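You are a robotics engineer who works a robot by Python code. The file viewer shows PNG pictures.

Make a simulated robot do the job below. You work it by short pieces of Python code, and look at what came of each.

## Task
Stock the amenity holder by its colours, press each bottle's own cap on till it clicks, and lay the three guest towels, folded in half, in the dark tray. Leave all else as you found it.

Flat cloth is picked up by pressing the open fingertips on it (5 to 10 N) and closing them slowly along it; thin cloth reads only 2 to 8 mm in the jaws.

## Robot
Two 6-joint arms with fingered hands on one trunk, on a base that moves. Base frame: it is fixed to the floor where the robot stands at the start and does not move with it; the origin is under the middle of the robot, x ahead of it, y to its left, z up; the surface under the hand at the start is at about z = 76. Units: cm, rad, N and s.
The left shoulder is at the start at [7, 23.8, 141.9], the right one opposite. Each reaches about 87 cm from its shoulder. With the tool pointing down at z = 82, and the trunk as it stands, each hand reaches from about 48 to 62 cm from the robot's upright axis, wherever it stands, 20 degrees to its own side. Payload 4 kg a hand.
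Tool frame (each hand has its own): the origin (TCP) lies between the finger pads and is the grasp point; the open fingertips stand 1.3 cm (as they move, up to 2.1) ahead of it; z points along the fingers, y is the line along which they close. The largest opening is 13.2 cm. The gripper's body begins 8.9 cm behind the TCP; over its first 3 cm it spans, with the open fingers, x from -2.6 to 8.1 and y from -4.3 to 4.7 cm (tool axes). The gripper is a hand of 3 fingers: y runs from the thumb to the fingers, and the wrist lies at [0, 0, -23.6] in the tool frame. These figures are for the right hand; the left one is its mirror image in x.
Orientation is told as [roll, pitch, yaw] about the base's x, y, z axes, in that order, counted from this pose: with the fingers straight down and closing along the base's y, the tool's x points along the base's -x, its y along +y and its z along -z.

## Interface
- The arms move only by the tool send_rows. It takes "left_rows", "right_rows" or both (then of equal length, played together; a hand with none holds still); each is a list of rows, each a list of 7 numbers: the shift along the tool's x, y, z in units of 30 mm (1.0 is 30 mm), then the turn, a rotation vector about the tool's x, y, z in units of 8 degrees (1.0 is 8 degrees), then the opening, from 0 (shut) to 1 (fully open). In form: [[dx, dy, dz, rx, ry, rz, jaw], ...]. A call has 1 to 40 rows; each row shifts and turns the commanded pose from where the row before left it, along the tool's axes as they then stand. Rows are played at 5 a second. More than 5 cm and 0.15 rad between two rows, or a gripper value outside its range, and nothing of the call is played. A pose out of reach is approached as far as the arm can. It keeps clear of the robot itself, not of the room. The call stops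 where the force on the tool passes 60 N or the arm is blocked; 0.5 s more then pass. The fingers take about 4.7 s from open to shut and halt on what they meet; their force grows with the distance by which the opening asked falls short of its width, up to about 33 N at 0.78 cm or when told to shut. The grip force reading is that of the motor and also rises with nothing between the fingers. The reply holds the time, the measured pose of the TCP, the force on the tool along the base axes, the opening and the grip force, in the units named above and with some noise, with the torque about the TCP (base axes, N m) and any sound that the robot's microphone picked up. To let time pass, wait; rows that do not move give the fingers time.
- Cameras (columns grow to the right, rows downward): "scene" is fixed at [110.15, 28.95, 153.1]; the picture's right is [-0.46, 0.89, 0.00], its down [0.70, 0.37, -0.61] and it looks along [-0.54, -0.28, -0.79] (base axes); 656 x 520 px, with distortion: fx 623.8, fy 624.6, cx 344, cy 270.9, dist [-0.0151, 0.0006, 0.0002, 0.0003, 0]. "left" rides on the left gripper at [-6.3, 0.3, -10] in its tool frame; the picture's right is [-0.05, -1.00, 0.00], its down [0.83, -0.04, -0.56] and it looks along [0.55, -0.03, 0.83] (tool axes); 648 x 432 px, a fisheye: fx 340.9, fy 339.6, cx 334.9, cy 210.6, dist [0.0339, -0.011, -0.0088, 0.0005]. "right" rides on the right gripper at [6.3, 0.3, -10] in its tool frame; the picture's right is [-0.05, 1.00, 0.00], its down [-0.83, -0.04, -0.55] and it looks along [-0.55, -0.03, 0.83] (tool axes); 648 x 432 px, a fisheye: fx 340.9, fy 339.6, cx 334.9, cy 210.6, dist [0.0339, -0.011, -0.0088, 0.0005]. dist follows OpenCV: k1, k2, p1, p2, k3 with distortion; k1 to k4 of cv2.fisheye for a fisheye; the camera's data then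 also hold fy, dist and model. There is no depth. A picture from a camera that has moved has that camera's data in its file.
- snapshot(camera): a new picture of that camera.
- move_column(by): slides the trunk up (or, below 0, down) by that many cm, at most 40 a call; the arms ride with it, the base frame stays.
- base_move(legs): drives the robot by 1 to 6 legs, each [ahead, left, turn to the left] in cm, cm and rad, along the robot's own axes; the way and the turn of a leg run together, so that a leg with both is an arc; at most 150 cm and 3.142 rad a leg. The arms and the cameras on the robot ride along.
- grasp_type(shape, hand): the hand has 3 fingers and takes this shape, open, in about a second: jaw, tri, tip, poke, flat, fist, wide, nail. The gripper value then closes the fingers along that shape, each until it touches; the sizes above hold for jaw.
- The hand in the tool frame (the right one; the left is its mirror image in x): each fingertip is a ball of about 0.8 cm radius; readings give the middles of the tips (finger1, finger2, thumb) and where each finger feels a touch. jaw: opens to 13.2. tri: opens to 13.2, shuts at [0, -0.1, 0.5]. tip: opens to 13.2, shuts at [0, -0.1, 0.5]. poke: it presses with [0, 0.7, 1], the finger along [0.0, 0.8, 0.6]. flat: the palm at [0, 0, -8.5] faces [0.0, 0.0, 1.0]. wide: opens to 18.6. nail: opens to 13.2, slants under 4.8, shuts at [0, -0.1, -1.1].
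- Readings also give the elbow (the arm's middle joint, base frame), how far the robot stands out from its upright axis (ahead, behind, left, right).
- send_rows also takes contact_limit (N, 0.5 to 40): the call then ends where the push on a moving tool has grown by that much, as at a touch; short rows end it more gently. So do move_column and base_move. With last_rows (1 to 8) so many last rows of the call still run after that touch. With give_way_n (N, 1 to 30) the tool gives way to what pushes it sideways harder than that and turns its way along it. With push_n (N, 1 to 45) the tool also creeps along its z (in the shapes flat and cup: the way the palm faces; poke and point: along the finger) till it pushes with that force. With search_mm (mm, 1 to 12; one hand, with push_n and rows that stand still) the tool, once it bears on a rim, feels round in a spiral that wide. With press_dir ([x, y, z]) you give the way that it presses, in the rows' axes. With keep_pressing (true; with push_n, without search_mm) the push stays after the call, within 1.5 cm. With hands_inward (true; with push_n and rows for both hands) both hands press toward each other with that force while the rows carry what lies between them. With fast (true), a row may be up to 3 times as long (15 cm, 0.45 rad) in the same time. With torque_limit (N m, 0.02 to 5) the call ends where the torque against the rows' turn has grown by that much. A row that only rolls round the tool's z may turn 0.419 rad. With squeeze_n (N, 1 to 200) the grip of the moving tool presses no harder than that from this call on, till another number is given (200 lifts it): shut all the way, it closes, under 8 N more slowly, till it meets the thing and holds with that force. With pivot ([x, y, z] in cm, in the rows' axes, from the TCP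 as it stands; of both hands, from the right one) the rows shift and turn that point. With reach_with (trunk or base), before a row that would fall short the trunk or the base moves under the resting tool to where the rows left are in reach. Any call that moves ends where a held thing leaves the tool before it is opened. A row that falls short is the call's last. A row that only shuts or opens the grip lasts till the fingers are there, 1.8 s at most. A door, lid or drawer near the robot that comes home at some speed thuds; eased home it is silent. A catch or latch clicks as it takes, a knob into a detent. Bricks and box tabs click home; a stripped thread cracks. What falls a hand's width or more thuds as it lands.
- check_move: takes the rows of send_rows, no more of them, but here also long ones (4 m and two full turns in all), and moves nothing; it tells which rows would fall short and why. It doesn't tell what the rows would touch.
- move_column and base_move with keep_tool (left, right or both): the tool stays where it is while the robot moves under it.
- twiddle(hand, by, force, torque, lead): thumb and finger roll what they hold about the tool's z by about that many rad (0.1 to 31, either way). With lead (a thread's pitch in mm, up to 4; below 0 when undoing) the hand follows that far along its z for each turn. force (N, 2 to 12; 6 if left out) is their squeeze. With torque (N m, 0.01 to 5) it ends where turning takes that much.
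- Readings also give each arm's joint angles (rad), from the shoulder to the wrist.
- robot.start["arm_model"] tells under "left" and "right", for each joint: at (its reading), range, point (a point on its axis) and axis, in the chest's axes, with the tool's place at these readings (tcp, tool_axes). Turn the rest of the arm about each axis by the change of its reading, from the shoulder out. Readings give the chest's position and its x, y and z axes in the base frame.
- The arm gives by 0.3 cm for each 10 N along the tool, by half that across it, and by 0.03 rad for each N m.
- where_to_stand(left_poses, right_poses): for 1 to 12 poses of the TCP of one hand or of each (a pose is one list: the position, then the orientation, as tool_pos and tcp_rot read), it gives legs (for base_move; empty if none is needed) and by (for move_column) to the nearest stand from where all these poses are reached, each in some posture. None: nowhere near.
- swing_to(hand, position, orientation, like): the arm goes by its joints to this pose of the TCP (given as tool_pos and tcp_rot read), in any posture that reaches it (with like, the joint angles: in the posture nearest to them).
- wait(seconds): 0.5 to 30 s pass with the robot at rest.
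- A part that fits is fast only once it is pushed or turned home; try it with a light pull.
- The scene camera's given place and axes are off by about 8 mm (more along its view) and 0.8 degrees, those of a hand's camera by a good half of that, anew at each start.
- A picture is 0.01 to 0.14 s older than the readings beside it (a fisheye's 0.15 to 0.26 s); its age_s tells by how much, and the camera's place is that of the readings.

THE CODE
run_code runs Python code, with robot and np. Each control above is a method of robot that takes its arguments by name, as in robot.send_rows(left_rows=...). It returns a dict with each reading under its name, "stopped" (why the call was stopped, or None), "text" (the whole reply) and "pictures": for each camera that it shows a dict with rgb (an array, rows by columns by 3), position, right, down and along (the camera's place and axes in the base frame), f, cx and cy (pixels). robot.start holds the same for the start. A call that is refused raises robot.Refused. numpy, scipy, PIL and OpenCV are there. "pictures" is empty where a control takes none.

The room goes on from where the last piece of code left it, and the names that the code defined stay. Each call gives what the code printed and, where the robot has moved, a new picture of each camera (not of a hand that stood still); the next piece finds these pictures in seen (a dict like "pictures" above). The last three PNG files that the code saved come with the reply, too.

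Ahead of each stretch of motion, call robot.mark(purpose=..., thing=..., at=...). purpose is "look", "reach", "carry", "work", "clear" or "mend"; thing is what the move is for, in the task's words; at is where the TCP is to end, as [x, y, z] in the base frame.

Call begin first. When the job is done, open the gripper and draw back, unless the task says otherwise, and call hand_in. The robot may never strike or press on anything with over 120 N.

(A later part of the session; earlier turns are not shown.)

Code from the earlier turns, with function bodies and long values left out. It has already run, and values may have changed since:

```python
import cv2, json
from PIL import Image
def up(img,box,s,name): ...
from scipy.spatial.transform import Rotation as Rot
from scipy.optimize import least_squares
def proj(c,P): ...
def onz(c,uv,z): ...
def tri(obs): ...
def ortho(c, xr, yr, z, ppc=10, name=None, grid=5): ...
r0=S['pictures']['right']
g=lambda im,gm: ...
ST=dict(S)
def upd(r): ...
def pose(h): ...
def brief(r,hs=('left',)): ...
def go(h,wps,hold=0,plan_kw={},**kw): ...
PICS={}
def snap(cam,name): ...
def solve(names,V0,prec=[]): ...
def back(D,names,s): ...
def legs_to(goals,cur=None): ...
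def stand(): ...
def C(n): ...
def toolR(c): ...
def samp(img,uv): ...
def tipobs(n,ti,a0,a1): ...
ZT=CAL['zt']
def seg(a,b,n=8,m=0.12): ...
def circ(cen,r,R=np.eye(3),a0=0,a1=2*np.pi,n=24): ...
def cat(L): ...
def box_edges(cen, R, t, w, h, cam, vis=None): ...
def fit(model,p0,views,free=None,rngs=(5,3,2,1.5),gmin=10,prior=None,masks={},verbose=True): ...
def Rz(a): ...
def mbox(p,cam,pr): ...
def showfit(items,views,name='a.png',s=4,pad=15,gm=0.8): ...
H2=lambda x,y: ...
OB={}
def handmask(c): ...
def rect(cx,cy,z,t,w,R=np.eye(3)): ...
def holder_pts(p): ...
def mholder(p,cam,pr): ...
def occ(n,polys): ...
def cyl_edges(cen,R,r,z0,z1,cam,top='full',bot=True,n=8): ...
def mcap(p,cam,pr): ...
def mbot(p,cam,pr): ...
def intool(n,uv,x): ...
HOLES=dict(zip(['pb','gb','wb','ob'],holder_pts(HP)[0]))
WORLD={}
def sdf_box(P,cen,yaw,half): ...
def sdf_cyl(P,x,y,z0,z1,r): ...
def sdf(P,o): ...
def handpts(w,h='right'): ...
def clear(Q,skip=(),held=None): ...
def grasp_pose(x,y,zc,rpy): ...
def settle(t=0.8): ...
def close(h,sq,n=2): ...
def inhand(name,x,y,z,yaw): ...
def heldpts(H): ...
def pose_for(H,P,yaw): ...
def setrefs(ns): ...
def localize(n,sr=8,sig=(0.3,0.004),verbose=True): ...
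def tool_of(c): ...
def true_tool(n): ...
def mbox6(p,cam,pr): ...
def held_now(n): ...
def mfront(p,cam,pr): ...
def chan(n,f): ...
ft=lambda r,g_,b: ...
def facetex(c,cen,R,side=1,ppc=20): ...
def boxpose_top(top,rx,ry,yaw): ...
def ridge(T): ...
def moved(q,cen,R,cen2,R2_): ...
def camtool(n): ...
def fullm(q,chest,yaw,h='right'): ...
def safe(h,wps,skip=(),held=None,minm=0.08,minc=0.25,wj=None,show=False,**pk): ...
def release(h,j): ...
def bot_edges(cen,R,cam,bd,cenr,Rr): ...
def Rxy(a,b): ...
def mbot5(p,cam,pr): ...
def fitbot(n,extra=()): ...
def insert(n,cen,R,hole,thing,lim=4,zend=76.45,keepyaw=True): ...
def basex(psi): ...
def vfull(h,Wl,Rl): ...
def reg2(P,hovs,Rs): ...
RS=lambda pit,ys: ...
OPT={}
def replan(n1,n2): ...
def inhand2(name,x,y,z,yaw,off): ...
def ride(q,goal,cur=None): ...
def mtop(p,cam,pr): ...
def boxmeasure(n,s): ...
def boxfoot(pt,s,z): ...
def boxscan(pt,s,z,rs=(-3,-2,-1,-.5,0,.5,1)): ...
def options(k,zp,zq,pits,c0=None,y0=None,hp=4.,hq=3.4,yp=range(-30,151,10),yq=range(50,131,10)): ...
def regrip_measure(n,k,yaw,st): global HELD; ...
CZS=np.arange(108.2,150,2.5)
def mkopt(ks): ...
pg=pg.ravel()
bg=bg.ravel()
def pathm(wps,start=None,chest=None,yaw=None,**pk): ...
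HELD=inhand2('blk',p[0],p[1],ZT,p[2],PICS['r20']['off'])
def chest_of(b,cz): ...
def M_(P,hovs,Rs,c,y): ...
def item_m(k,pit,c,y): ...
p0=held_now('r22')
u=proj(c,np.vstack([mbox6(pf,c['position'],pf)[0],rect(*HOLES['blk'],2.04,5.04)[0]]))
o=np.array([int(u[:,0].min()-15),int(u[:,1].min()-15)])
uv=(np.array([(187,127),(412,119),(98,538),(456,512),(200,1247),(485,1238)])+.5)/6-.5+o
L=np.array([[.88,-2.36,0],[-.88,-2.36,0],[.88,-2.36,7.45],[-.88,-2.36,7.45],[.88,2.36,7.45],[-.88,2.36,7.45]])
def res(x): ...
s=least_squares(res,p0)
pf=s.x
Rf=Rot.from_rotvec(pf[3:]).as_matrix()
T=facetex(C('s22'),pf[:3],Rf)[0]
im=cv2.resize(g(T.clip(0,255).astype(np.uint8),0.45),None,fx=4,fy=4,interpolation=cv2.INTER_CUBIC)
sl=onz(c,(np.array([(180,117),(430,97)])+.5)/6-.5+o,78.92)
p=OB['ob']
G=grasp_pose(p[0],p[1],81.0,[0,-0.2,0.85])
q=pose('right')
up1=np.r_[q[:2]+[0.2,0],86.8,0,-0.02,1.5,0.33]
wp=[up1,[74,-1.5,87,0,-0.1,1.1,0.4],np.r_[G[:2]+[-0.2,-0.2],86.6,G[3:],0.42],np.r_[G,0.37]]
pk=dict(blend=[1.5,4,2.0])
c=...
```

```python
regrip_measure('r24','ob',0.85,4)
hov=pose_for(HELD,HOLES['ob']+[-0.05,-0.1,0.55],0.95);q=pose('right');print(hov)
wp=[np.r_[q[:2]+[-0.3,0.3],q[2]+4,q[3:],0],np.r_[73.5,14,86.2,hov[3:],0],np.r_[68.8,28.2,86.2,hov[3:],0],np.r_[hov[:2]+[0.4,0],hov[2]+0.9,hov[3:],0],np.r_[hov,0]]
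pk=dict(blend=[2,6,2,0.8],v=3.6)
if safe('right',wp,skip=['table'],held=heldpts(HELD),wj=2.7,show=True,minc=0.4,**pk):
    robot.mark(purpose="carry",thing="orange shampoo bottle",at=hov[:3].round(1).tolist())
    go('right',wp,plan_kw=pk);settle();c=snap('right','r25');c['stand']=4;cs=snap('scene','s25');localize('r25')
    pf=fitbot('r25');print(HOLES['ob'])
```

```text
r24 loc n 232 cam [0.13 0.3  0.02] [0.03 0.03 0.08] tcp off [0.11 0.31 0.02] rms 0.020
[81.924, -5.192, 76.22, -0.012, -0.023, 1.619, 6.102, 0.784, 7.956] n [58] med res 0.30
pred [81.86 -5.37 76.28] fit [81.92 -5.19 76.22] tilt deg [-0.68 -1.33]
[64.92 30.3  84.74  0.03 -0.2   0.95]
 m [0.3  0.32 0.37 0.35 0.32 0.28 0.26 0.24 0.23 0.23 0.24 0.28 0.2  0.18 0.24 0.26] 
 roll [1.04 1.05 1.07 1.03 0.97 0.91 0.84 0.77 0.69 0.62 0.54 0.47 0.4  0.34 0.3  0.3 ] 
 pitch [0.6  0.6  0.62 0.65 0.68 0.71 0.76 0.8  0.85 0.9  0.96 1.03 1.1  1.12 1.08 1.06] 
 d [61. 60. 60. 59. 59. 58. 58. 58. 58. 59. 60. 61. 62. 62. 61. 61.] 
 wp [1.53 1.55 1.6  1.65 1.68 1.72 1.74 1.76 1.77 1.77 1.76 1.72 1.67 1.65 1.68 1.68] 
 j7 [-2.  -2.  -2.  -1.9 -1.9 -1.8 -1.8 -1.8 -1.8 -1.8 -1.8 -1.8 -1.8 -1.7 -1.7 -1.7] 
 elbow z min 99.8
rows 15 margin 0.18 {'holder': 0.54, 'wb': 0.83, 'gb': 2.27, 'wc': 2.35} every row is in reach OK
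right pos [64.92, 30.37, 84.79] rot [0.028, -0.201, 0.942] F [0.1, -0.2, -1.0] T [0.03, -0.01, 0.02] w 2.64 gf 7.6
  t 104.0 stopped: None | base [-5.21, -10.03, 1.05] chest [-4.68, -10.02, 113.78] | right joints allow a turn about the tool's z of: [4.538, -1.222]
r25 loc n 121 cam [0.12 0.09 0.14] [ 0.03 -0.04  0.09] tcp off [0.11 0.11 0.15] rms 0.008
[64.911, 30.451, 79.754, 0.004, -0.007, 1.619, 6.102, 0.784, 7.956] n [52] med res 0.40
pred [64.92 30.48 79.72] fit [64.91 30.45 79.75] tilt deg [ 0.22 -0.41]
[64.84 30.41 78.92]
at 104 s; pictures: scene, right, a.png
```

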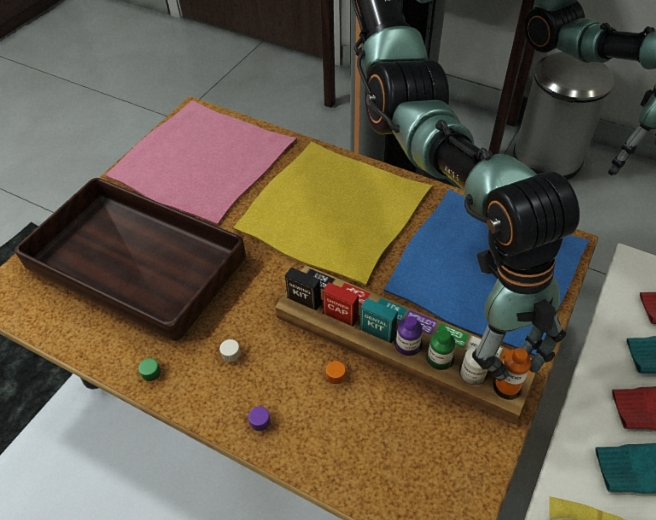

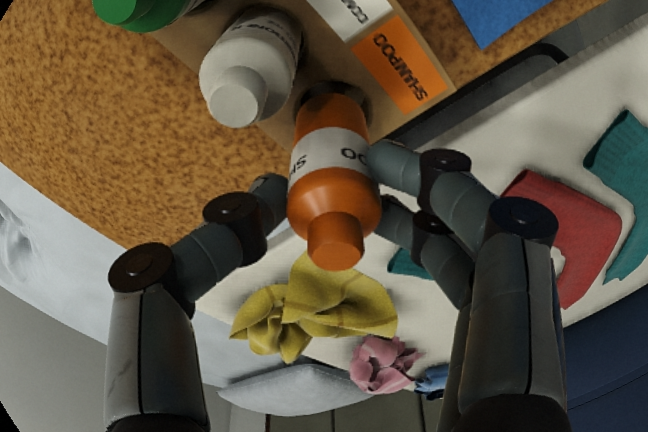

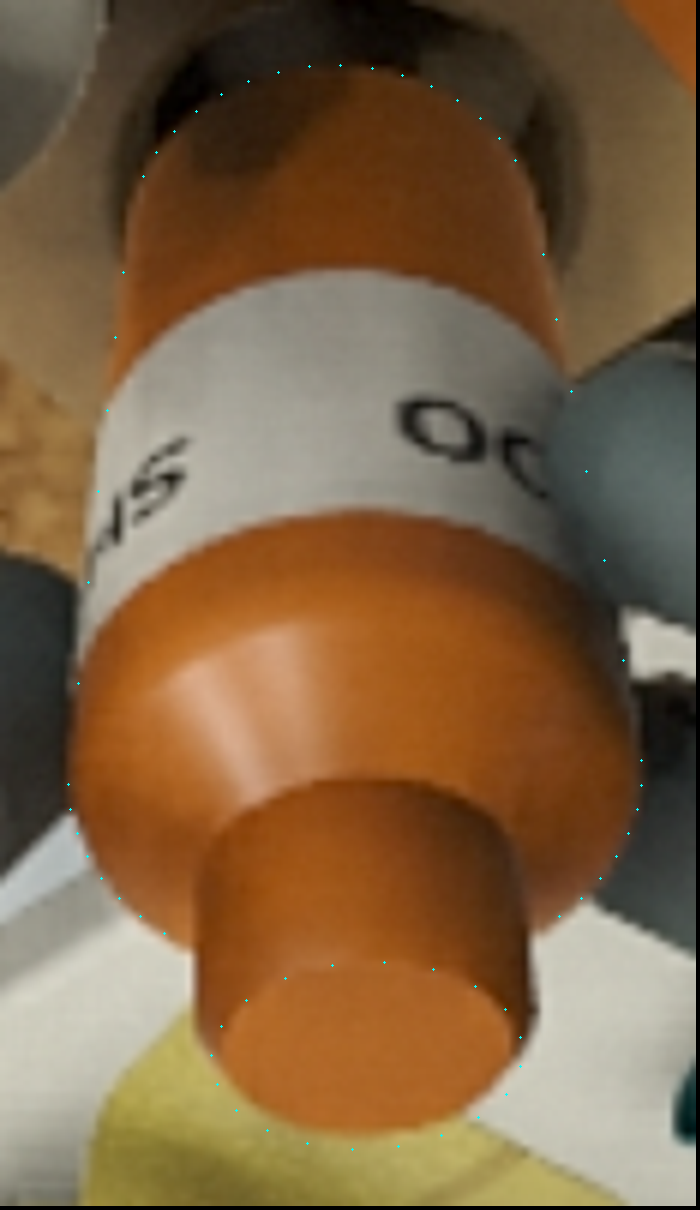

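```python
fz=insert('r25',np.array([64.9,30.44,79.78]),Rxy(0.003,-0.006),HOLES['ob'],"orange shampoo bottle");WORLD['ob']=('bot',*HOLES['ob'][:2],76.7,0)
# neck profile from r25 : radius against height
c=C('r25');Rb=Rxy(*pf[3:5]);cl=Rb.T@(c['position']-pf[:3]);a=np.arctan2(cl[1],cl[0])
rs=np.arange(0,2.0,0.01);zs=np.arange(8.6,5.0,-0.01);ZZ,RR=np.meshgrid(zs,np.r_[-rs[::-1],rs],indexing='ij')
side=np.array([-np.sin(a),np.cos(a),0]);P=pf[:3]+(RR[...,None]*side+ZZ[...,None]*np.array([0,0,1.]))@Rb.T
im=samp(c['rgb'],proj(c,P.reshape(-1,3)).reshape(*ZZ.shape,2)).astype(np.uint8);im=cv2.resize(g(im,0.7),None,fx=2,fy=2)
for z in np.arange(5.5,8.6,0.5): cv2.putText(im,'%g'%z,(2,int((8.6-z)*200)),0,0.5,(255,255,255),1);cv2.line(im,(30,int((8.6-z)*200)),(800,int((8.6-z)*200)),(0,255,255),1)
for r_ in (-1,-.8,0,.8,1): cv2.line(im,(int(400+r_*200),0),(int(400+r_*200),720),(0,255,0),1)
Image.fromarray(im).save('a.png')
def replan_caps(ks):
    c0,y0=stand();V0=np.full((len(pg),len(CZS)),1e6);V0[np.argmin(np.abs(pg-y0)*50+np.abs(bg-c0[1])),np.argmin(np.abs(CZS-c0[2]))]=0
    D=solve(ks,V0);V=D[(1<<len(ks))-1][0];s=np.unravel_index(V.argmin(),V0.shape);print(V.min());print('\n'.join(back(D,ks,s)[0]))
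AZP=list(range(-20,121,10));AZQ=[30,45,60,75,90,105,120]
for k in ('gc','pc','wc','oc'):
    OPT[k]=[];hole=HOLES[k[0]+'b']
    for pit in [0,-0.1,-0.15,-0.2,0.1]:
        ma=reg2([OB[k][0],OB[k][1],77.3],(0,4),RS(pit,AZP));mb=reg2([hole[0],hole[1],84.3],(0,3.0),RS(pit,AZQ))
        OPT[k].append((pit,abs(pit)*5,ma.max(-1)>0.1,mb.max(-1)>0.2,ma,mb))
replan_caps(['gc','pc','wc','oc'])
```

```text
right pos [64.84, 30.31, 82.01] rot [0.033, -0.192, 0.942] F [0.2, 0.0, 1.3] T [0.05, 0.09, 0.04] w 2.66 gf 8.3
  t 106.2 stopped: stopped in row 8 (right hand): the force on the tool changed by as much as was asked; the commanded pose now lies on the row's line, as far along as the tool got | base [-5.2, -10.03, 1.05] chest [-4.71, -10.02, 113.77] | right joints allow a turn about the tool's z of: [4.538, -1.222] / stopped in row 8 (right hand): the force on the tool changed by as much as was asked; the commanded pose now lies on the row's line, as far along as the tool got
foot z 76.98
3.6070796326794894
gc lean -0.15 pick (60,-9,113) m0.11 az0  place (66,0,113) m0.25 az75
pc lean -0.1 pick (66,0,113) m0.19 az10  place (66,0,128) m0.42 az30
wc lean 0 pick (66,0,128) m0.17 az-20  place (66,0,128) m0.22 az30
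oc lean 0 pick (66,0,128) m0.38 az-20  place (66,0,128) m0.25 az30
at 106 s; pictures: scene, right, a.png
```

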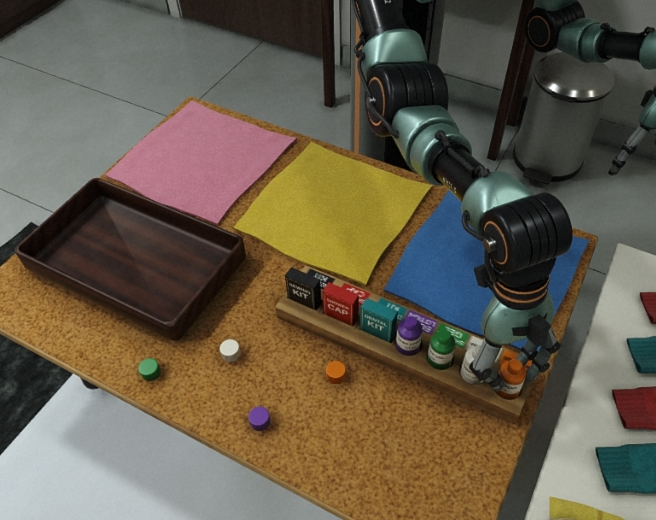

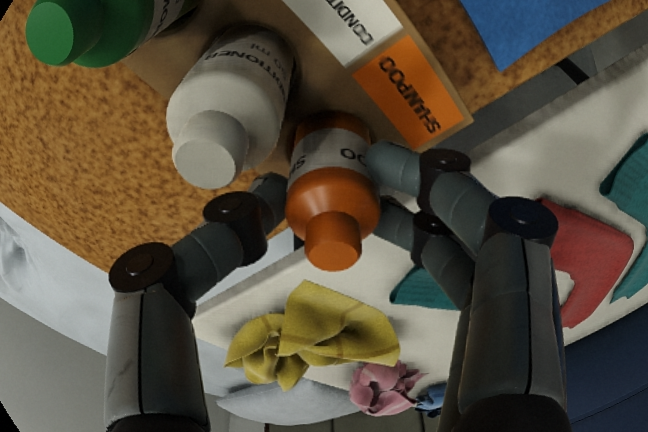

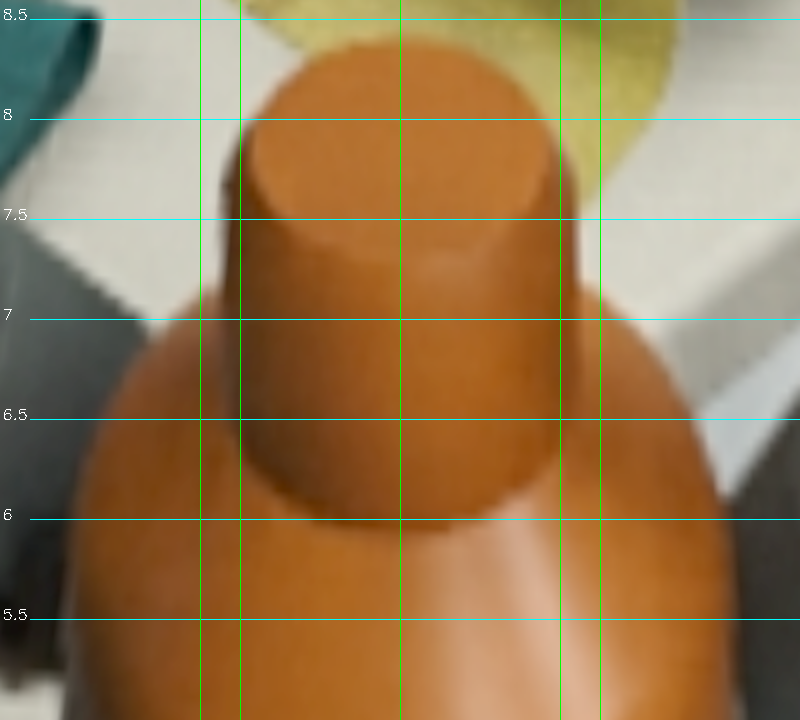

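```python
OB['gc']=fit(mcap,OB['gc'],['r24','r18','s25'],rngs=(3,2,1.5))
OB['wc']=fit(mcap,OB['wc'],['r24','r22','s25'],rngs=(3,2,1.5))
OB['pc']=fit(mcap,OB['pc'],['r22','r21','s25'],rngs=(3,2,1.5))
OB['oc']=fit(mcap,OB['oc'],['r16','r11','r20','s25'],rngs=(3,2,1.5))
for k in ('gc','wc','pc','oc'): WORLD[k]=('cap',OB[k][0],OB[k][1],ZT,0)
print(tri([(C('s0'),(241,240)),(C('r0'),(354,135))]),tri([(C('s0'),(173,327)),(C('r0'),(359,265))]),tri([(C('s0'),(95,179)),(C('r0'),(105,160))]))
a=ortho(dict(C('s25'),rgb=g(PICS['s25']['rgb'],0.6)),(55,90),(-52,-8),80.6,16,grid=2);b=ortho(dict(C('r0'),rgb=g(r0['rgb'],0.6)),(55,90),(-52,-8),80.6,16,grid=2)
Image.fromarray(np.hstack([a,b])).save('a.png')
q=pose('right');p=OB['gc']
for pit in (-0.14,-0.17,-0.2):
    print(pit,[round(float(fullm(grasp_pose(p[0],p[1],77.35,[0,pit,yw]),*stand())),2) for yw in (-0.2,0,0.2,0.4,0.6)])
```

```text
[84.197, -14.361, 1.308, 1.79] n [38, 42, 42] med res 0.22
[76.442, -6.18, 1.333, 1.752] n [38, 38, 42] med res 0.13
[83.306, 3.118, 1.32, 1.76] n [42, 16, 42] med res 0.15
[72.537, 8.743, 1.324, 1.763] n [23, 38, 40, 40] med res 0.22
(array([ 60.62, -14.19,  80.56]), [0.04, 0.04]) (array([ 78.42, -13.96,  80.32]), [0.12, 0.12]) (array([ 60.68, -43.81,  80.68]), [0.0, 0.0])
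-0.14 [0.06, 0.07, 0.07, 0.05, 0.02]
-0.17 [0.13, 0.14, 0.14, 0.11, 0.07]
-0.2 [0.2, 0.21, 0.2, 0.17, 0.13]
at 106 s; pictures: a.png
```

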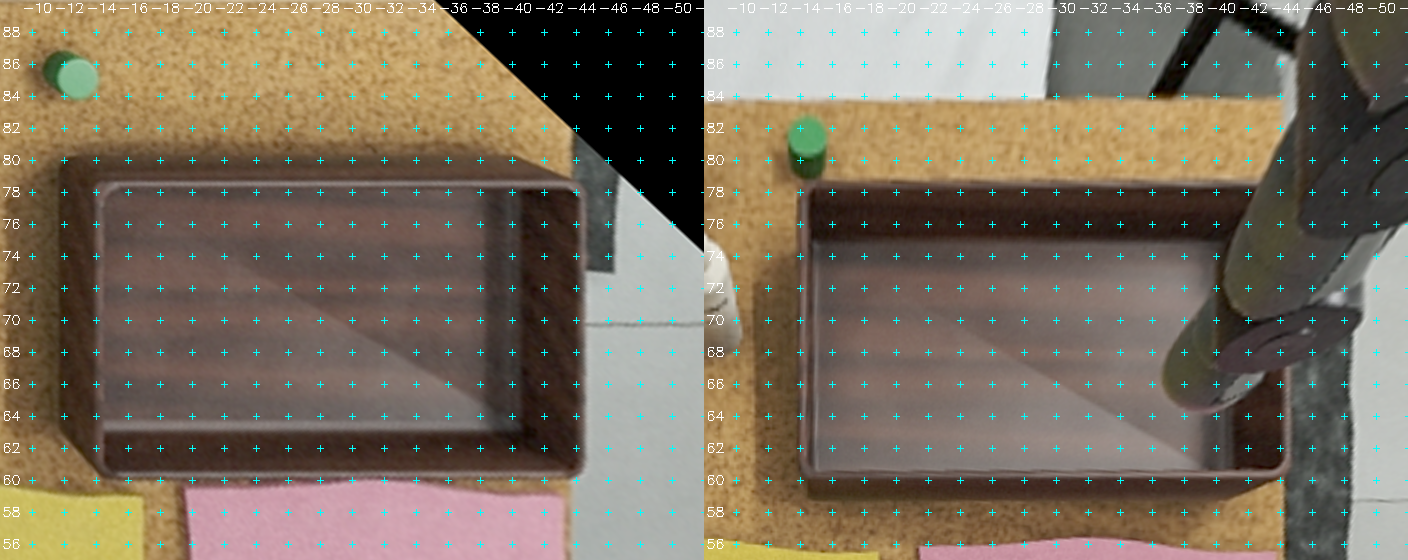

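```python
p=OB['gc'];G=grasp_pose(p[0]-0.1,p[1]-0.28,77.38,[0,-0.17,0.1]);q=pose('right')
up1=np.r_[q[:2],87.0,0,-0.22,0.92,0.37]
wp=[up1,[73,16,87,0,-0.22,0.65,0.36],np.r_[G[:2]+[-0.3,0.8],82.5,G[3:],0.34],np.r_[G,0.32]];pk=dict(blend=[1.5,8,2.5],v=4)
print(pathm(wp,**pk).round(2))
if safe('right',wp,start=np.r_[q,0.35],show=True,skip=['table'],**pk):
    robot.mark(purpose="clear",thing="orange shampoo bottle",at=up1[:3].round(1).tolist())
    release('right',0.35)
    robot.mark(purpose="reach",thing="green cap",at=G[:3].round(1).tolist())
    go('right',wp,plan_kw=pk)
    settle();c=snap('right','r26');c['stand']=4;localize('r26');tp,R=true_tool('r26');print(tp+0.47*R[:,2],OB['gc'])
    print([(tp+R@np.array(t)).round(2).tolist() for t in ST['right_fingertips']])
```

```text
[0.23 0.25 0.26 0.28 0.29 0.31 0.3  0.29 0.27 0.24 0.22 0.21 0.2  0.21 0.22 0.25 0.28 0.32 0.36 0.41 0.37 0.25 0.18 0.15 0.23 0.24 0.25 0.27 0.29
 0.3  0.31 0.29 0.28 0.26 0.23 0.21 0.2  0.2  0.21 0.23 0.26 0.3  0.34 0.39 0.38 0.31 0.21 0.16]
 m [0.23 0.26 0.29 0.24 0.22 0.21 0.2  0.21 0.22 0.25 0.28 0.32 0.37 0.4  0.37 0.25 0.18 0.15] 
 roll [0.3  0.3  0.3  0.35 0.43 0.5  0.58 0.66 0.74 0.82 0.9  0.97 1.04 1.1  1.13 1.14 1.11 1.09] 
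 pitch [1.03 1.03 1.04 1.   0.96 0.91 0.87 0.82 0.77 0.71 0.65 0.6  0.55 0.51 0.5  0.52 0.53 0.54] 
 d [61. 61. 60. 59. 58. 58. 58. 57. 57. 57. 57. 57. 58. 59. 60. 61. 62. 62.] 
 wp [1.62 1.64 1.71 1.76 1.78 1.79 1.8  1.79 1.78 1.75 1.72 1.68 1.63 1.59 1.55 1.5  1.43 1.41] 
 j7 [-1.7 -1.7 -1.6 -1.6 -1.6 -1.5 -1.5 -1.4 -1.4 -1.4 -1.3 -1.3 -1.3 -1.3 -1.3 -1.3 -1.4 -1.4] 
 elbow z min 98.8
rows 17 margin 0.15 {'gc': 0.72, 'ob': 0.76, 'wb': 0.86, 'holder': 1.67, 'gb': 1.86} every row is in reach OK
right pos [64.85, 30.34, 81.98] rot [0.033, -0.192, 0.942] F [0.4, -0.3, -0.3] T [0.05, 0.05, 0.03] w 4.6 gf 0.0
  t 107.4 stopped: None | base [-5.2, -10.03, 1.05] chest [-4.7, -10.02, 113.77] | right joints allow a turn about the tool's z of: [4.538, -1.222]
right pos [84.08, -14.56, 77.78] rot [0.004, -0.169, 0.105] F [0.1, -0.2, -0.2] T [0.02, 0.0, 0.0] w 4.25 gf 0.0
  t 111.9 stopped: None | base [-5.21, -10.03, 1.05] chest [-4.65, -10.17, 113.77] | right joints allow a turn about the tool's z of: [4.363, -1.571]
r26 loc n 41 cam [0.19 0.26 0.01] [-0.01 -0.2   0.08] tcp off [0.22 0.27 0.03] rms 0.014
[ 84.38 -14.39  77.38] [ 84.2  -14.36   1.31   1.79]
[[82.94, -11.57, 77.14], [85.26, -11.36, 77.62], [84.73, -17.41, 77.44]]
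at 112 s; pictures: scene, right
```

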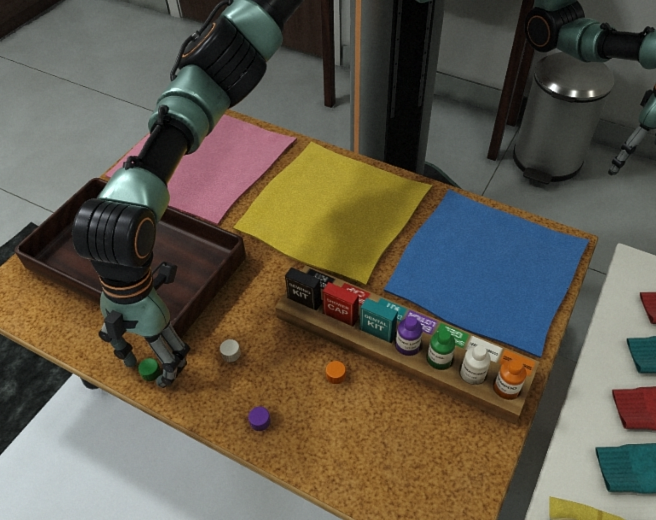

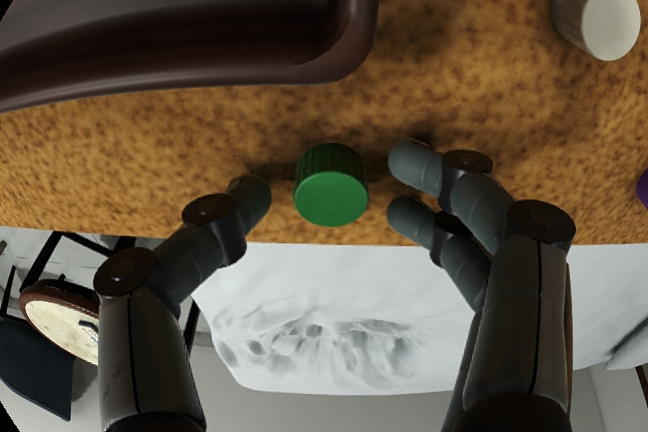

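```python
CD=[1.32,1.76]
pc0=fit(mcap,OB['gc'],['r26'],free=[0,1],rngs=(3,2,1.5))
r=close('right',10,1)
def cap_edges(cen,R,cam,cenr,Rr,r=1.32,h=1.76):
    cl=Rr.T@(cam-cenr);D=np.hypot(cl[0],cl[1]);a=np.arctan2(cl[1],cl[0]);da=np.arccos(min(r/D,0.95))
    return cat([circ(cen+R@[0,0,h],r,R,n=36),circ(cen,r,R,a-da*.75,a+da*.75,16)])
def mcap5(p,cam,pr): return cap_edges(p[:3],Rxy(*p[3:5]),cam,pr[:3],Rxy(*pr[3:5]),*p[5:7])
def gam(n,gm=0.6):
    c=dict(C(n));c['rgb']=g(c['rgb'],gm);return c
# calibrate the cap model on the cap standing free
pfree=fit(mcap5,[pc0[0],pc0[1],ZT,0,0]+CD,[gam('r26')],free=[0,1,5,6],rngs=(3,2,1.5),gmin=6);CD=list(pfree[5:])
print('free-standing refit',fit(mcap5,pfree,[gam('r26')],free=[0,1,2,3,4],rngs=(2,1.5),gmin=6))
def fitcap(n,fn='a.png',pz=0.1):
    tp,R=true_tool(n);cen=tp+R@HELD['p'];ax=(R@HELD['R'])[:,2];c=gam(n)
    p=fit(mcap5,list(cen)+[-ax[1],ax[0]]+CD,[c],free=[0,1,2,3,4],rngs=(6,4,2,1.5),prior=[.3,.3,pz,.08,.08,1,1],gmin=6)
    print('pred',cen,'fit',p[:3],'tilt deg',np.degrees(p[3:5]));showfit([(mcap5,p)],[c],fn,s=8,pad=25,gm=1);return p
def cap_measure(n,k,yaw,st):
    global HELD
    settle();c=snap('right',n);c['stand']=st;localize(n);p=OB[k]
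    HELD=inhand2(k,p[0],p[1],ZT,yaw,c['off']);pf=fitcap(n);tp,R=true_tool(n)
    HELD=dict(name=k,p=R.T@(pf[:3]-tp),R=R.T@Rxy(*pf[3:5])@Rz(yaw));WORLD.pop(k,None)
cap_measure('r27','gc',0.1,4)
```

```text
[84.186, -14.39, 1.308, 1.79] n [37] med res 0.20
right pos [84.09, -14.58, 77.8] rot [0.003, -0.171, 0.105] F [0.1, -0.4, -0.2] T [0.06, 0.01, 0.01] w 1.91 gf 7.1
  t 113.8 stopped: None | base [-5.21, -10.03, 1.05] chest [-4.65, -10.17, 113.77] | right joints allow a turn about the tool's z of: [4.363, -1.571]
{'right_fingertips': [[1.17, 1.8, 0.5], [-1.18, 1.76, 0.53], [0.0, -1.67, 0.43]], 'right_touch': [[0.86, 1.3, 0.38], [-0.8, 1.37, 0.43], [-0.08, -1.01, 0.28]]}
[84.193, -14.387, 76.25, 0.0, 0.0, 1.31, 1.768] n [52] med res 0.14
[84.208, -14.377, 76.238, 0.008, -0.004, 1.31, 1.768] n [52] med res 0.16
free-standing refit [ 84.21 -14.38  76.24   0.01  -0.     1.31   1.77]
r27 loc n 52 cam [0.15 0.31 0.02] [ 0.01 -0.19  0.08] tcp off [0.18 0.32 0.05] rms 0.015
[84.125, -14.206, 76.339, -0.043, -0.018, 1.31, 1.768] n [51] med res 0.21
pred [ 84.2  -14.47  76.27] fit [ 84.13 -14.21  76.34] tilt deg [-2.49 -1.05]
at 114 s; pictures: scene, right, a.png
```

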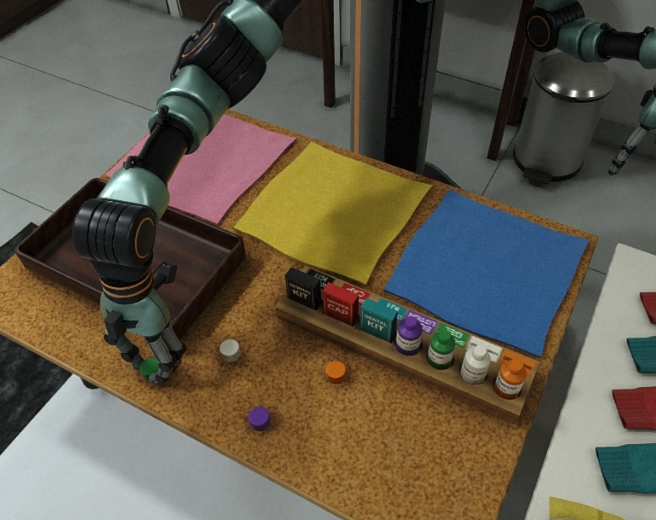

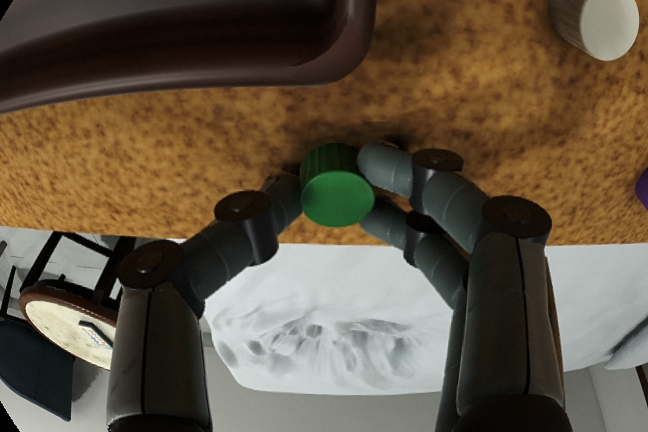

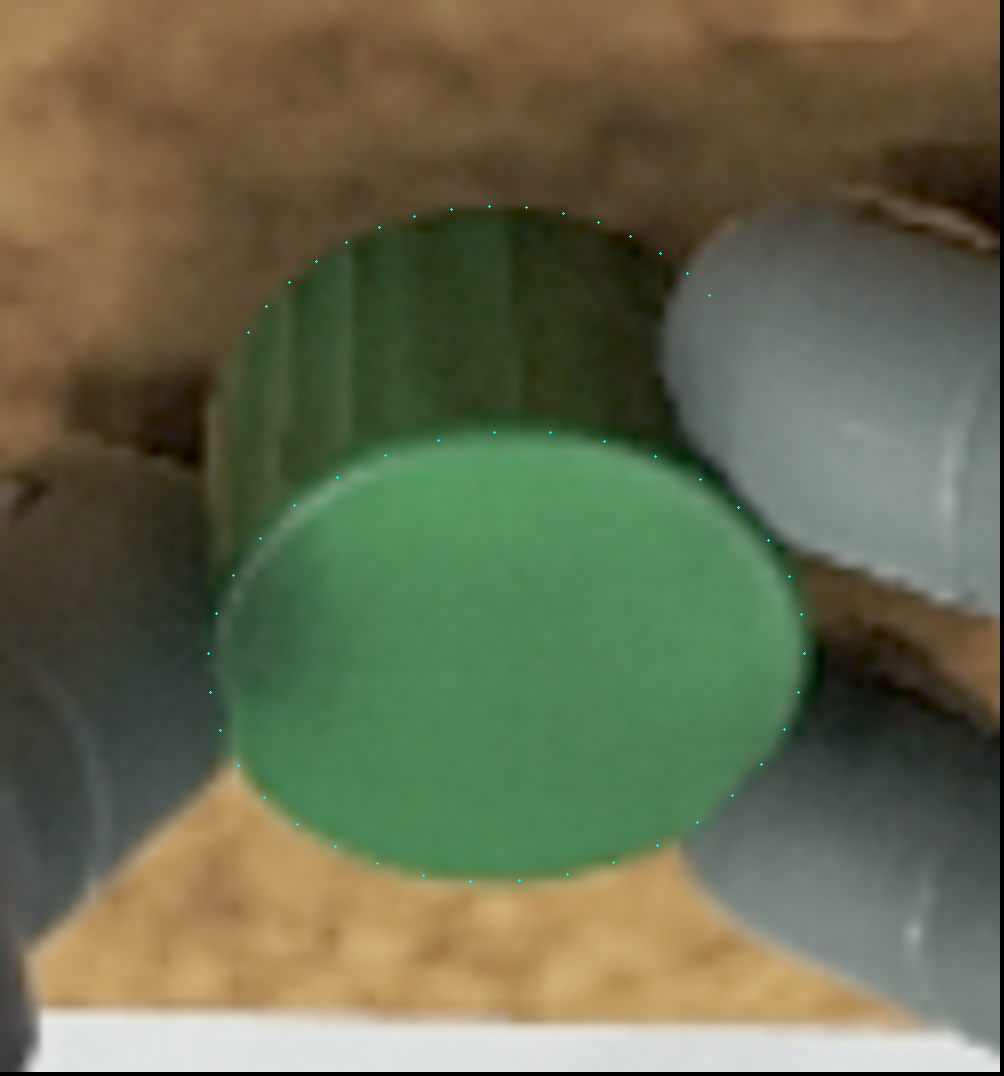

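```python
q=pose('right');goal=(-4.1,-1.0,np.radians(66));c1=chest_of(goal,113.8)
for yw in (0.8,1.0,1.2,1.4,1.57):
    hv=pose_for(HELD,[*HOLES['gb'][:2],85.3],yw);print(yw,[round(float(fullm(hv+[0,0,dz,0,0,0],c1,goal[2])),2) for dz in (1.2,0,-2)],round(float(fullm(hv,chest_of(goal,120),goal[2])),2))
wp=[np.r_[q[:2]+[-0.3,0.5],83,q[3:],0],np.r_[78,-4,87,0,-0.2,0.6,0],np.r_[70.5,4,87.6,0,-0.2,1.05,0]];pk=dict(blend=[2.5,5])
Rd=ride(np.r_[wp[-1][:6],0.15],goal);cl=clear(Rd,held=heldpts(HELD));print(Rd[-1],cl)
lg=legs_to([goal])
ok=safe('right',wp,skip=['table'],held=heldpts(HELD),wj=2,show=True,**pk)
```

```text
0.8 [0.26, 0.29, 0.32] 0.39
1.0 [0.26, 0.29, 0.33] 0.39
1.2 [0.25, 0.27, 0.31] 0.38
1.4 [0.21, 0.24, 0.28] 0.35
1.57 [0.18, 0.21, 0.25] 0.32
[69.79 20.66 87.6   0.   -0.2   1.15  0.15] {'gb': 2.3}
legs [[8.56, 3.1, 0.1]] box max x 25.9 max y 29.9
 m [0.15 0.17 0.23 0.32 0.3  0.29 0.29 0.31 0.33 0.32 0.29 0.28] 
 roll [1.09 1.1  1.14 1.18 1.2  1.21 1.21 1.19 1.17 1.14 1.1  1.09] 
 pitch [0.55 0.54 0.52 0.46 0.4  0.38 0.37 0.37 0.37 0.38 0.4  0.41] 
 d [62. 62. 61. 60. 58. 57. 56. 55. 54. 52. 52. 52.] 
 wp [1.41 1.43 1.49 1.54 1.55 1.57 1.59 1.62 1.64 1.68 1.71 1.72] 
 j7 [-1.4 -1.4 -1.3 -1.3 -1.4 -1.4 -1.4 -1.5 -1.5 -1.6 -1.7 -1.7] 
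 elbow z min 101.3
rows 11 margin 0.15 {'tray': 2.46} every row is in reach OK
at 114 s; pictures: scene
```

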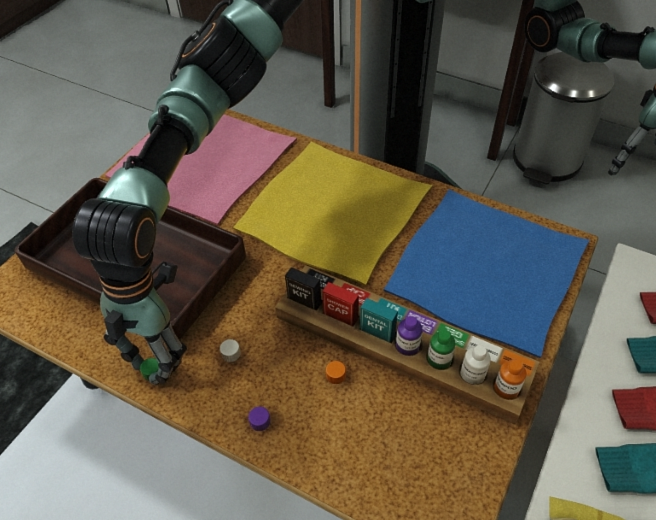

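```python
robot.mark(purpose="carry",thing="green cap",at=[64.8,20.8,86.8])
go('right',wp,plan_kw=pk)
r=upd(robot.base_move(legs=lg));brief(r,('right',))
settle();c=snap('right','r28');c['stand']=5;cs=snap('scene','s28');localize('r28',sr=12)
NECK={}
def neck_edges(p,cam,pr):
    # p: x,y,z of the neck's top, tilt a,b
    R=Rxy(*p[3:5]);top=p[:3];cl=Rxy(*pr[3:5]).T@(cam-pr[:3]);a=np.arctan2(cl[1],cl[0]);D=np.hypot(cl[0],cl[1]);da=np.arccos(min(1.62/D,0.9))
    L=[circ(top,0.755,R,n=24),circ(top+R@[0,0,-1.2],0.88,R,a-1.2,a+1.2,10)]
    for s in (1,-1):
        e=np.array([1.62*np.cos(a+s*da),1.62*np.sin(a+s*da),0]);L.append(seg(top+R@(e+[0,0,-5.4]),top+R@(e+[0,0,-1.85]),6));L.append(circ(top+R@[0,0,-1.82],1.62,R,a+s*da,a+s*(da+0.9),8))
    return cat(L)
for k in ('pb','gb','wb','ob'):
    NECK[k]=fit(neck_edges,[*HOLES[k][:2],84.62,0,0],['s28'],free=[0,1],rngs=(2,1.5),gmin=6);print(k,NECK[k][:3]-np.r_[HOLES[k][:2],0])
pf=fitcap('r28');tp,R=true_tool('r28');HELD=dict(name='gc',p=R.T@(pf[:3]-tp),R=R.T@Rxy(*pf[3:5])@Rz(1.15))
hov=pose_for(HELD,np.r_[NECK['gb'][:2],85.35]-c['off'],1.15);print(hov)
wp=[np.r_[hov[:2]+[0.5,0],hov[2]+0.5,hov[3:],0],np.r_[hov,0]];pk=dict(blend=1,v=2.5)
if safe('right',wp,held=heldpts(HELD),wj=2,**pk):
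    go('right',wp,plan_kw=pk);settle();c=snap('right','r29');c['stand']=5;cs=snap('scene','s29');localize('r29')
    pf=fitcap('r29');up(cs['rgb'],(390,270,510,390),8,'b.png')
```

```text
right pos [70.56, 4.08, 87.57] rot [0.003, -0.201, 1.047] F [0.1, 0.1, -0.2] T [-0.01, 0.02, 0.0] w 1.83 gf 7.3
  t 116.6 stopped: None | base [-5.21, -10.03, 1.05] chest [-4.67, -10.16, 113.77] | right joints allow a turn about the tool's z of: [4.538, -1.222]
right pos [69.77, 20.6, 87.61] rot [0.0, -0.199, 1.148] F [-0.1, -0.1, 0.0] T [0.02, -0.03, 0.0] w 1.83 gf 7.7
  t 118.3 stopped: None | base [-3.49, -1.5, 1.158] chest [-3.65, -1.18, 113.78] | 
r28 loc n 158 cam [ 0.11  0.37 -0.03] [0.02 0.13 0.13] tcp off [ 0.08  0.38 -0.04] rms 0.013
[64.652, 16.017, 84.62, 0.0, 0.0] n [58] med res 0.58
pb [-0.17 -0.1  84.62]
[64.589, 20.67, 84.62, 0.0, 0.0] n [54] med res 0.73
gb [-0.24 -0.21 84.62]
[64.831, 25.693, 84.62, 0.0, 0.0] n [59] med res 0.30
wb [-0.    0.05 84.62]
[64.695, 30.468, 84.62, 0.0, 0.0] n [58] med res 0.35
ob [-0.14  0.05 84.62]
[69.67, 20.939, 86.068, 0.039, -0.067, 1.31, 1.768] n [51] med res 0.23
pred [69.65 20.93 86.08] fit [69.67 20.94 86.07] tilt deg [ 2.21 -3.83]
[64.79 20.35 86.91  0.05 -0.14  1.14]
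rows 5 margin 0.25 {'gb': 0.79, 'pb': 2.21} every row is in reach OK
right pos [64.74, 20.41, 86.84] rot [0.044, -0.14, 1.141] F [0.1, -0.1, 0.1] T [0.02, 0.02, 0.01] w 1.85 gf 7.0
  t 119.6 stopped: None | base [-3.49, -1.49, 1.158] chest [-3.64, -1.11, 113.77] | right joints allow a turn about the tool's z of: [4.538, -1.396]
r29 loc n 213 cam [0.27 0.23 0.2 ] [ 0.03 -0.01  0.02] tcp off [0.27 0.24 0.2 ] rms 0.014
[64.744, 20.548, 85.549, -0.003, -0.001, 1.31, 1.768] n [48] med res 0.23
pred [64.74 20.55 85.55] fit [64.74 20.55 85.55] tilt deg [-0.17 -0.06]
at 120 s; pictures: scene, right, left, a.png, b.png
```

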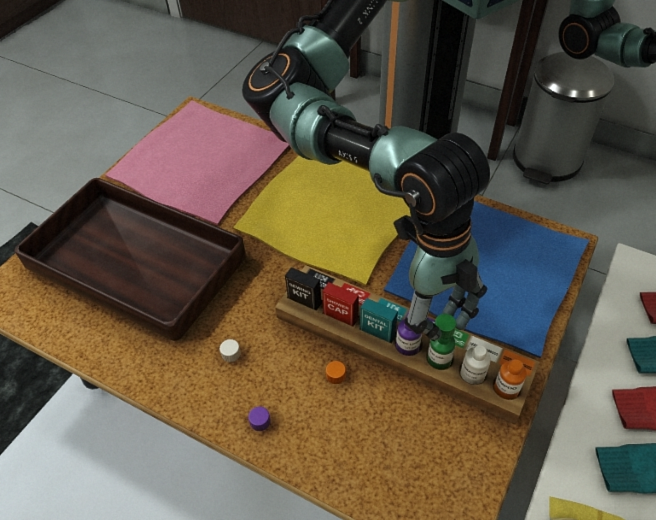

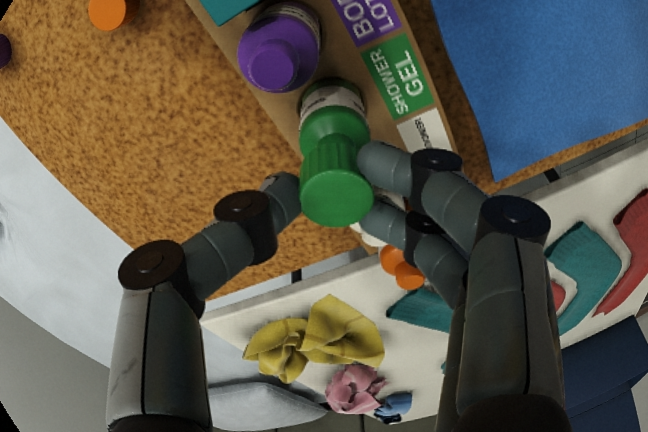

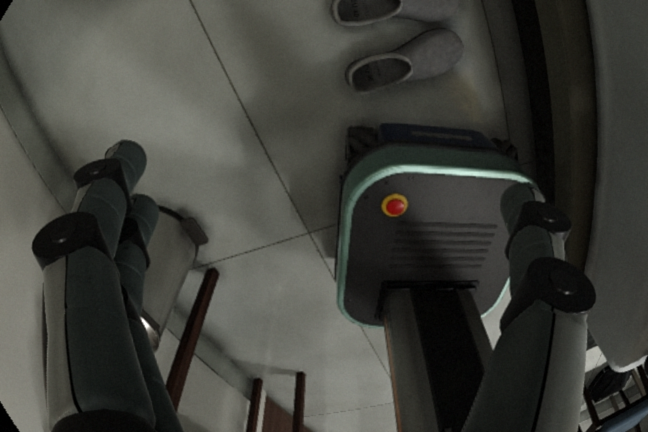

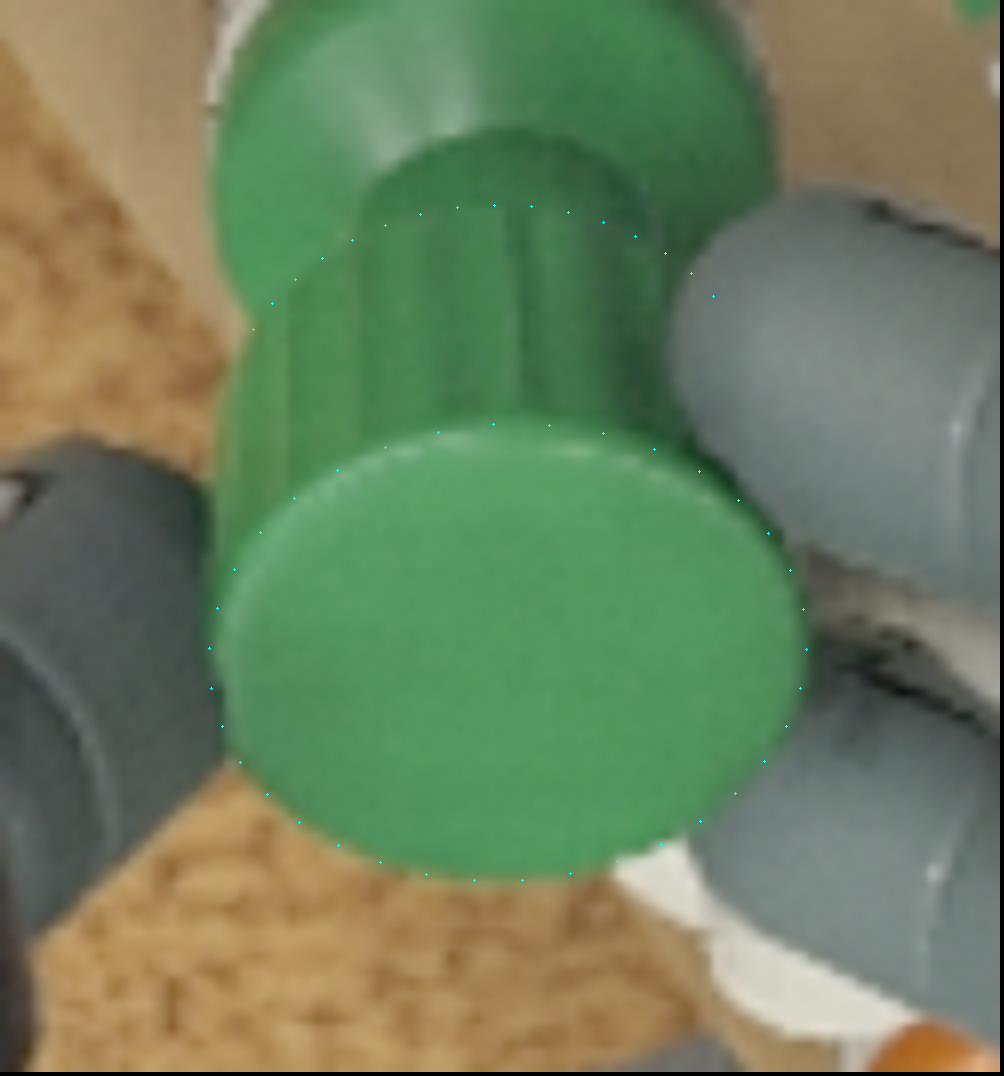

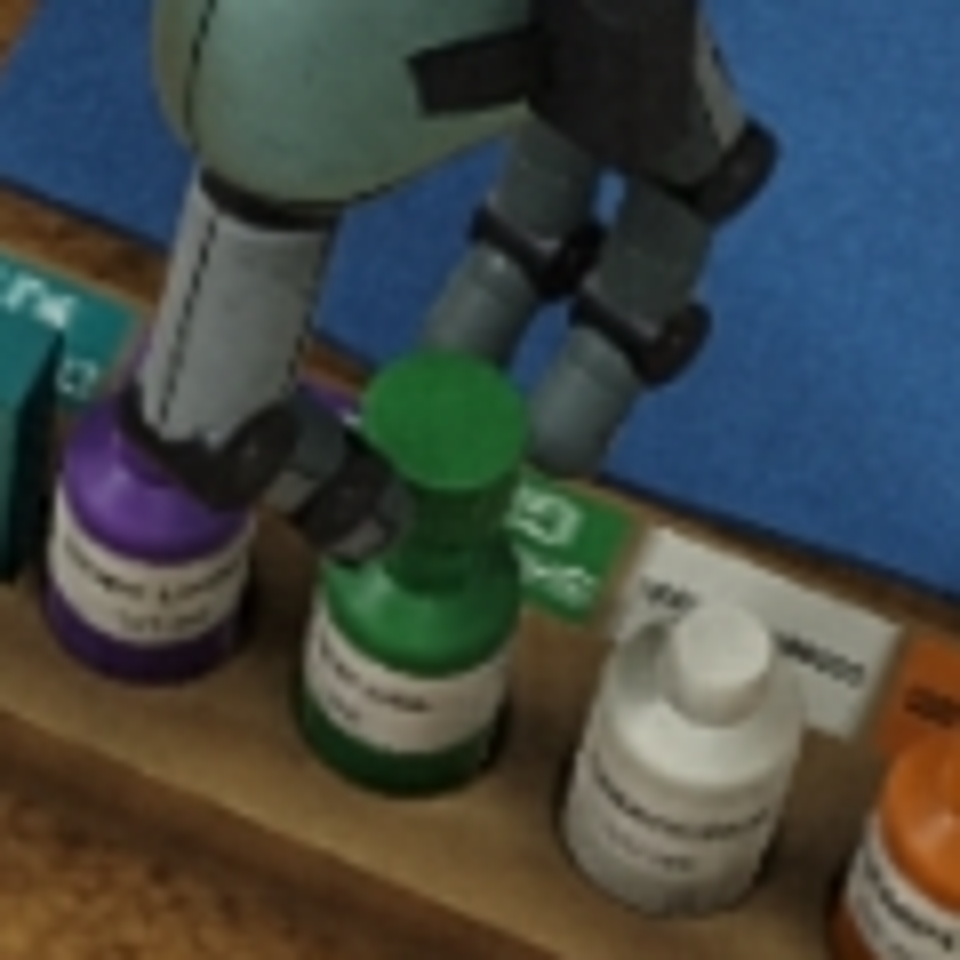

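```python
def topcirc(p,cam,pr): return circ(p[:3],p[3],n=36)
t=fit(topcirc,[64.83,20.88,84.62,0.755],[gam('r19')],free=[0,1,3],rngs=(6,4,2,1.5),gmin=4)
NECK['gb']=fit(neck_edges,[t[0],t[1],84.62,0,0],[gam('r19'),gam('s25'),gam('s22')],free=[0,1,2],rngs=(2,1.5),gmin=5)
print('s25 only',fit(neck_edges,NECK['gb'],[gam('s25')],free=[0,1],rngs=(2,1.5),gmin=5))
n29=fit(neck_edges,NECK['gb'],[gam('r29')],free=[0,1],rngs=(3,2,1.5),gmin=5)
NECK['pb']=fit(neck_edges,[*HOLES['pb'][:2],84.62,0,0],[gam('r29'),gam('s25'),gam('s22')],free=[0,1,2],rngs=(4,2,1.5),gmin=5)
NECK['wb']=fit(neck_edges,[*HOLES['wb'][:2],84.62,0,0],[gam('r25'),gam('s29'),gam('s22')],free=[0,1,2],rngs=(4,2,1.5),gmin=5)
showfit([(neck_edges,NECK['gb'])],[gam('r19'),gam('r29'),gam('s25')],'a.png',s=6,gm=1)
showfit([(neck_edges,NECK['pb'])],[gam('r29'),gam('s25')],'b.png',s=6,gm=1)
print(pf[:3],fit(mcap5,pf,[gam('s29')],free=[0,1],rngs=(2,1.5),gmin=5))
```

```text
[64.709, 20.799, 84.62, 0.762] n [30] med res 0.15
[64.711, 20.782, 84.705, 0.0, 0.0] n [46, 60, 62] med res 0.40
[64.746, 20.77, 84.705, 0.0, 0.0] n [60] med res 0.38
s25 only [64.75 20.77 84.7   0.    0.  ]
[64.766, 20.859, 84.705, 0.0, 0.0] n [45] med res 0.44
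[64.804, 16.068, 84.747, 0.0, 0.0] n [60, 61, 61] med res 0.45
[64.897, 25.703, 84.744, 0.0, 0.0] n [61, 59, 61] med res 0.34
[64.724, 20.572, 85.549, -0.003, -0.001, 1.31, 1.768] n [51] med res 0.36
[64.74 20.55 85.55] [64.72 20.57 85.55 -0.   -0.    1.31  1.77]
at 120 s; pictures: a.png, b.png
```

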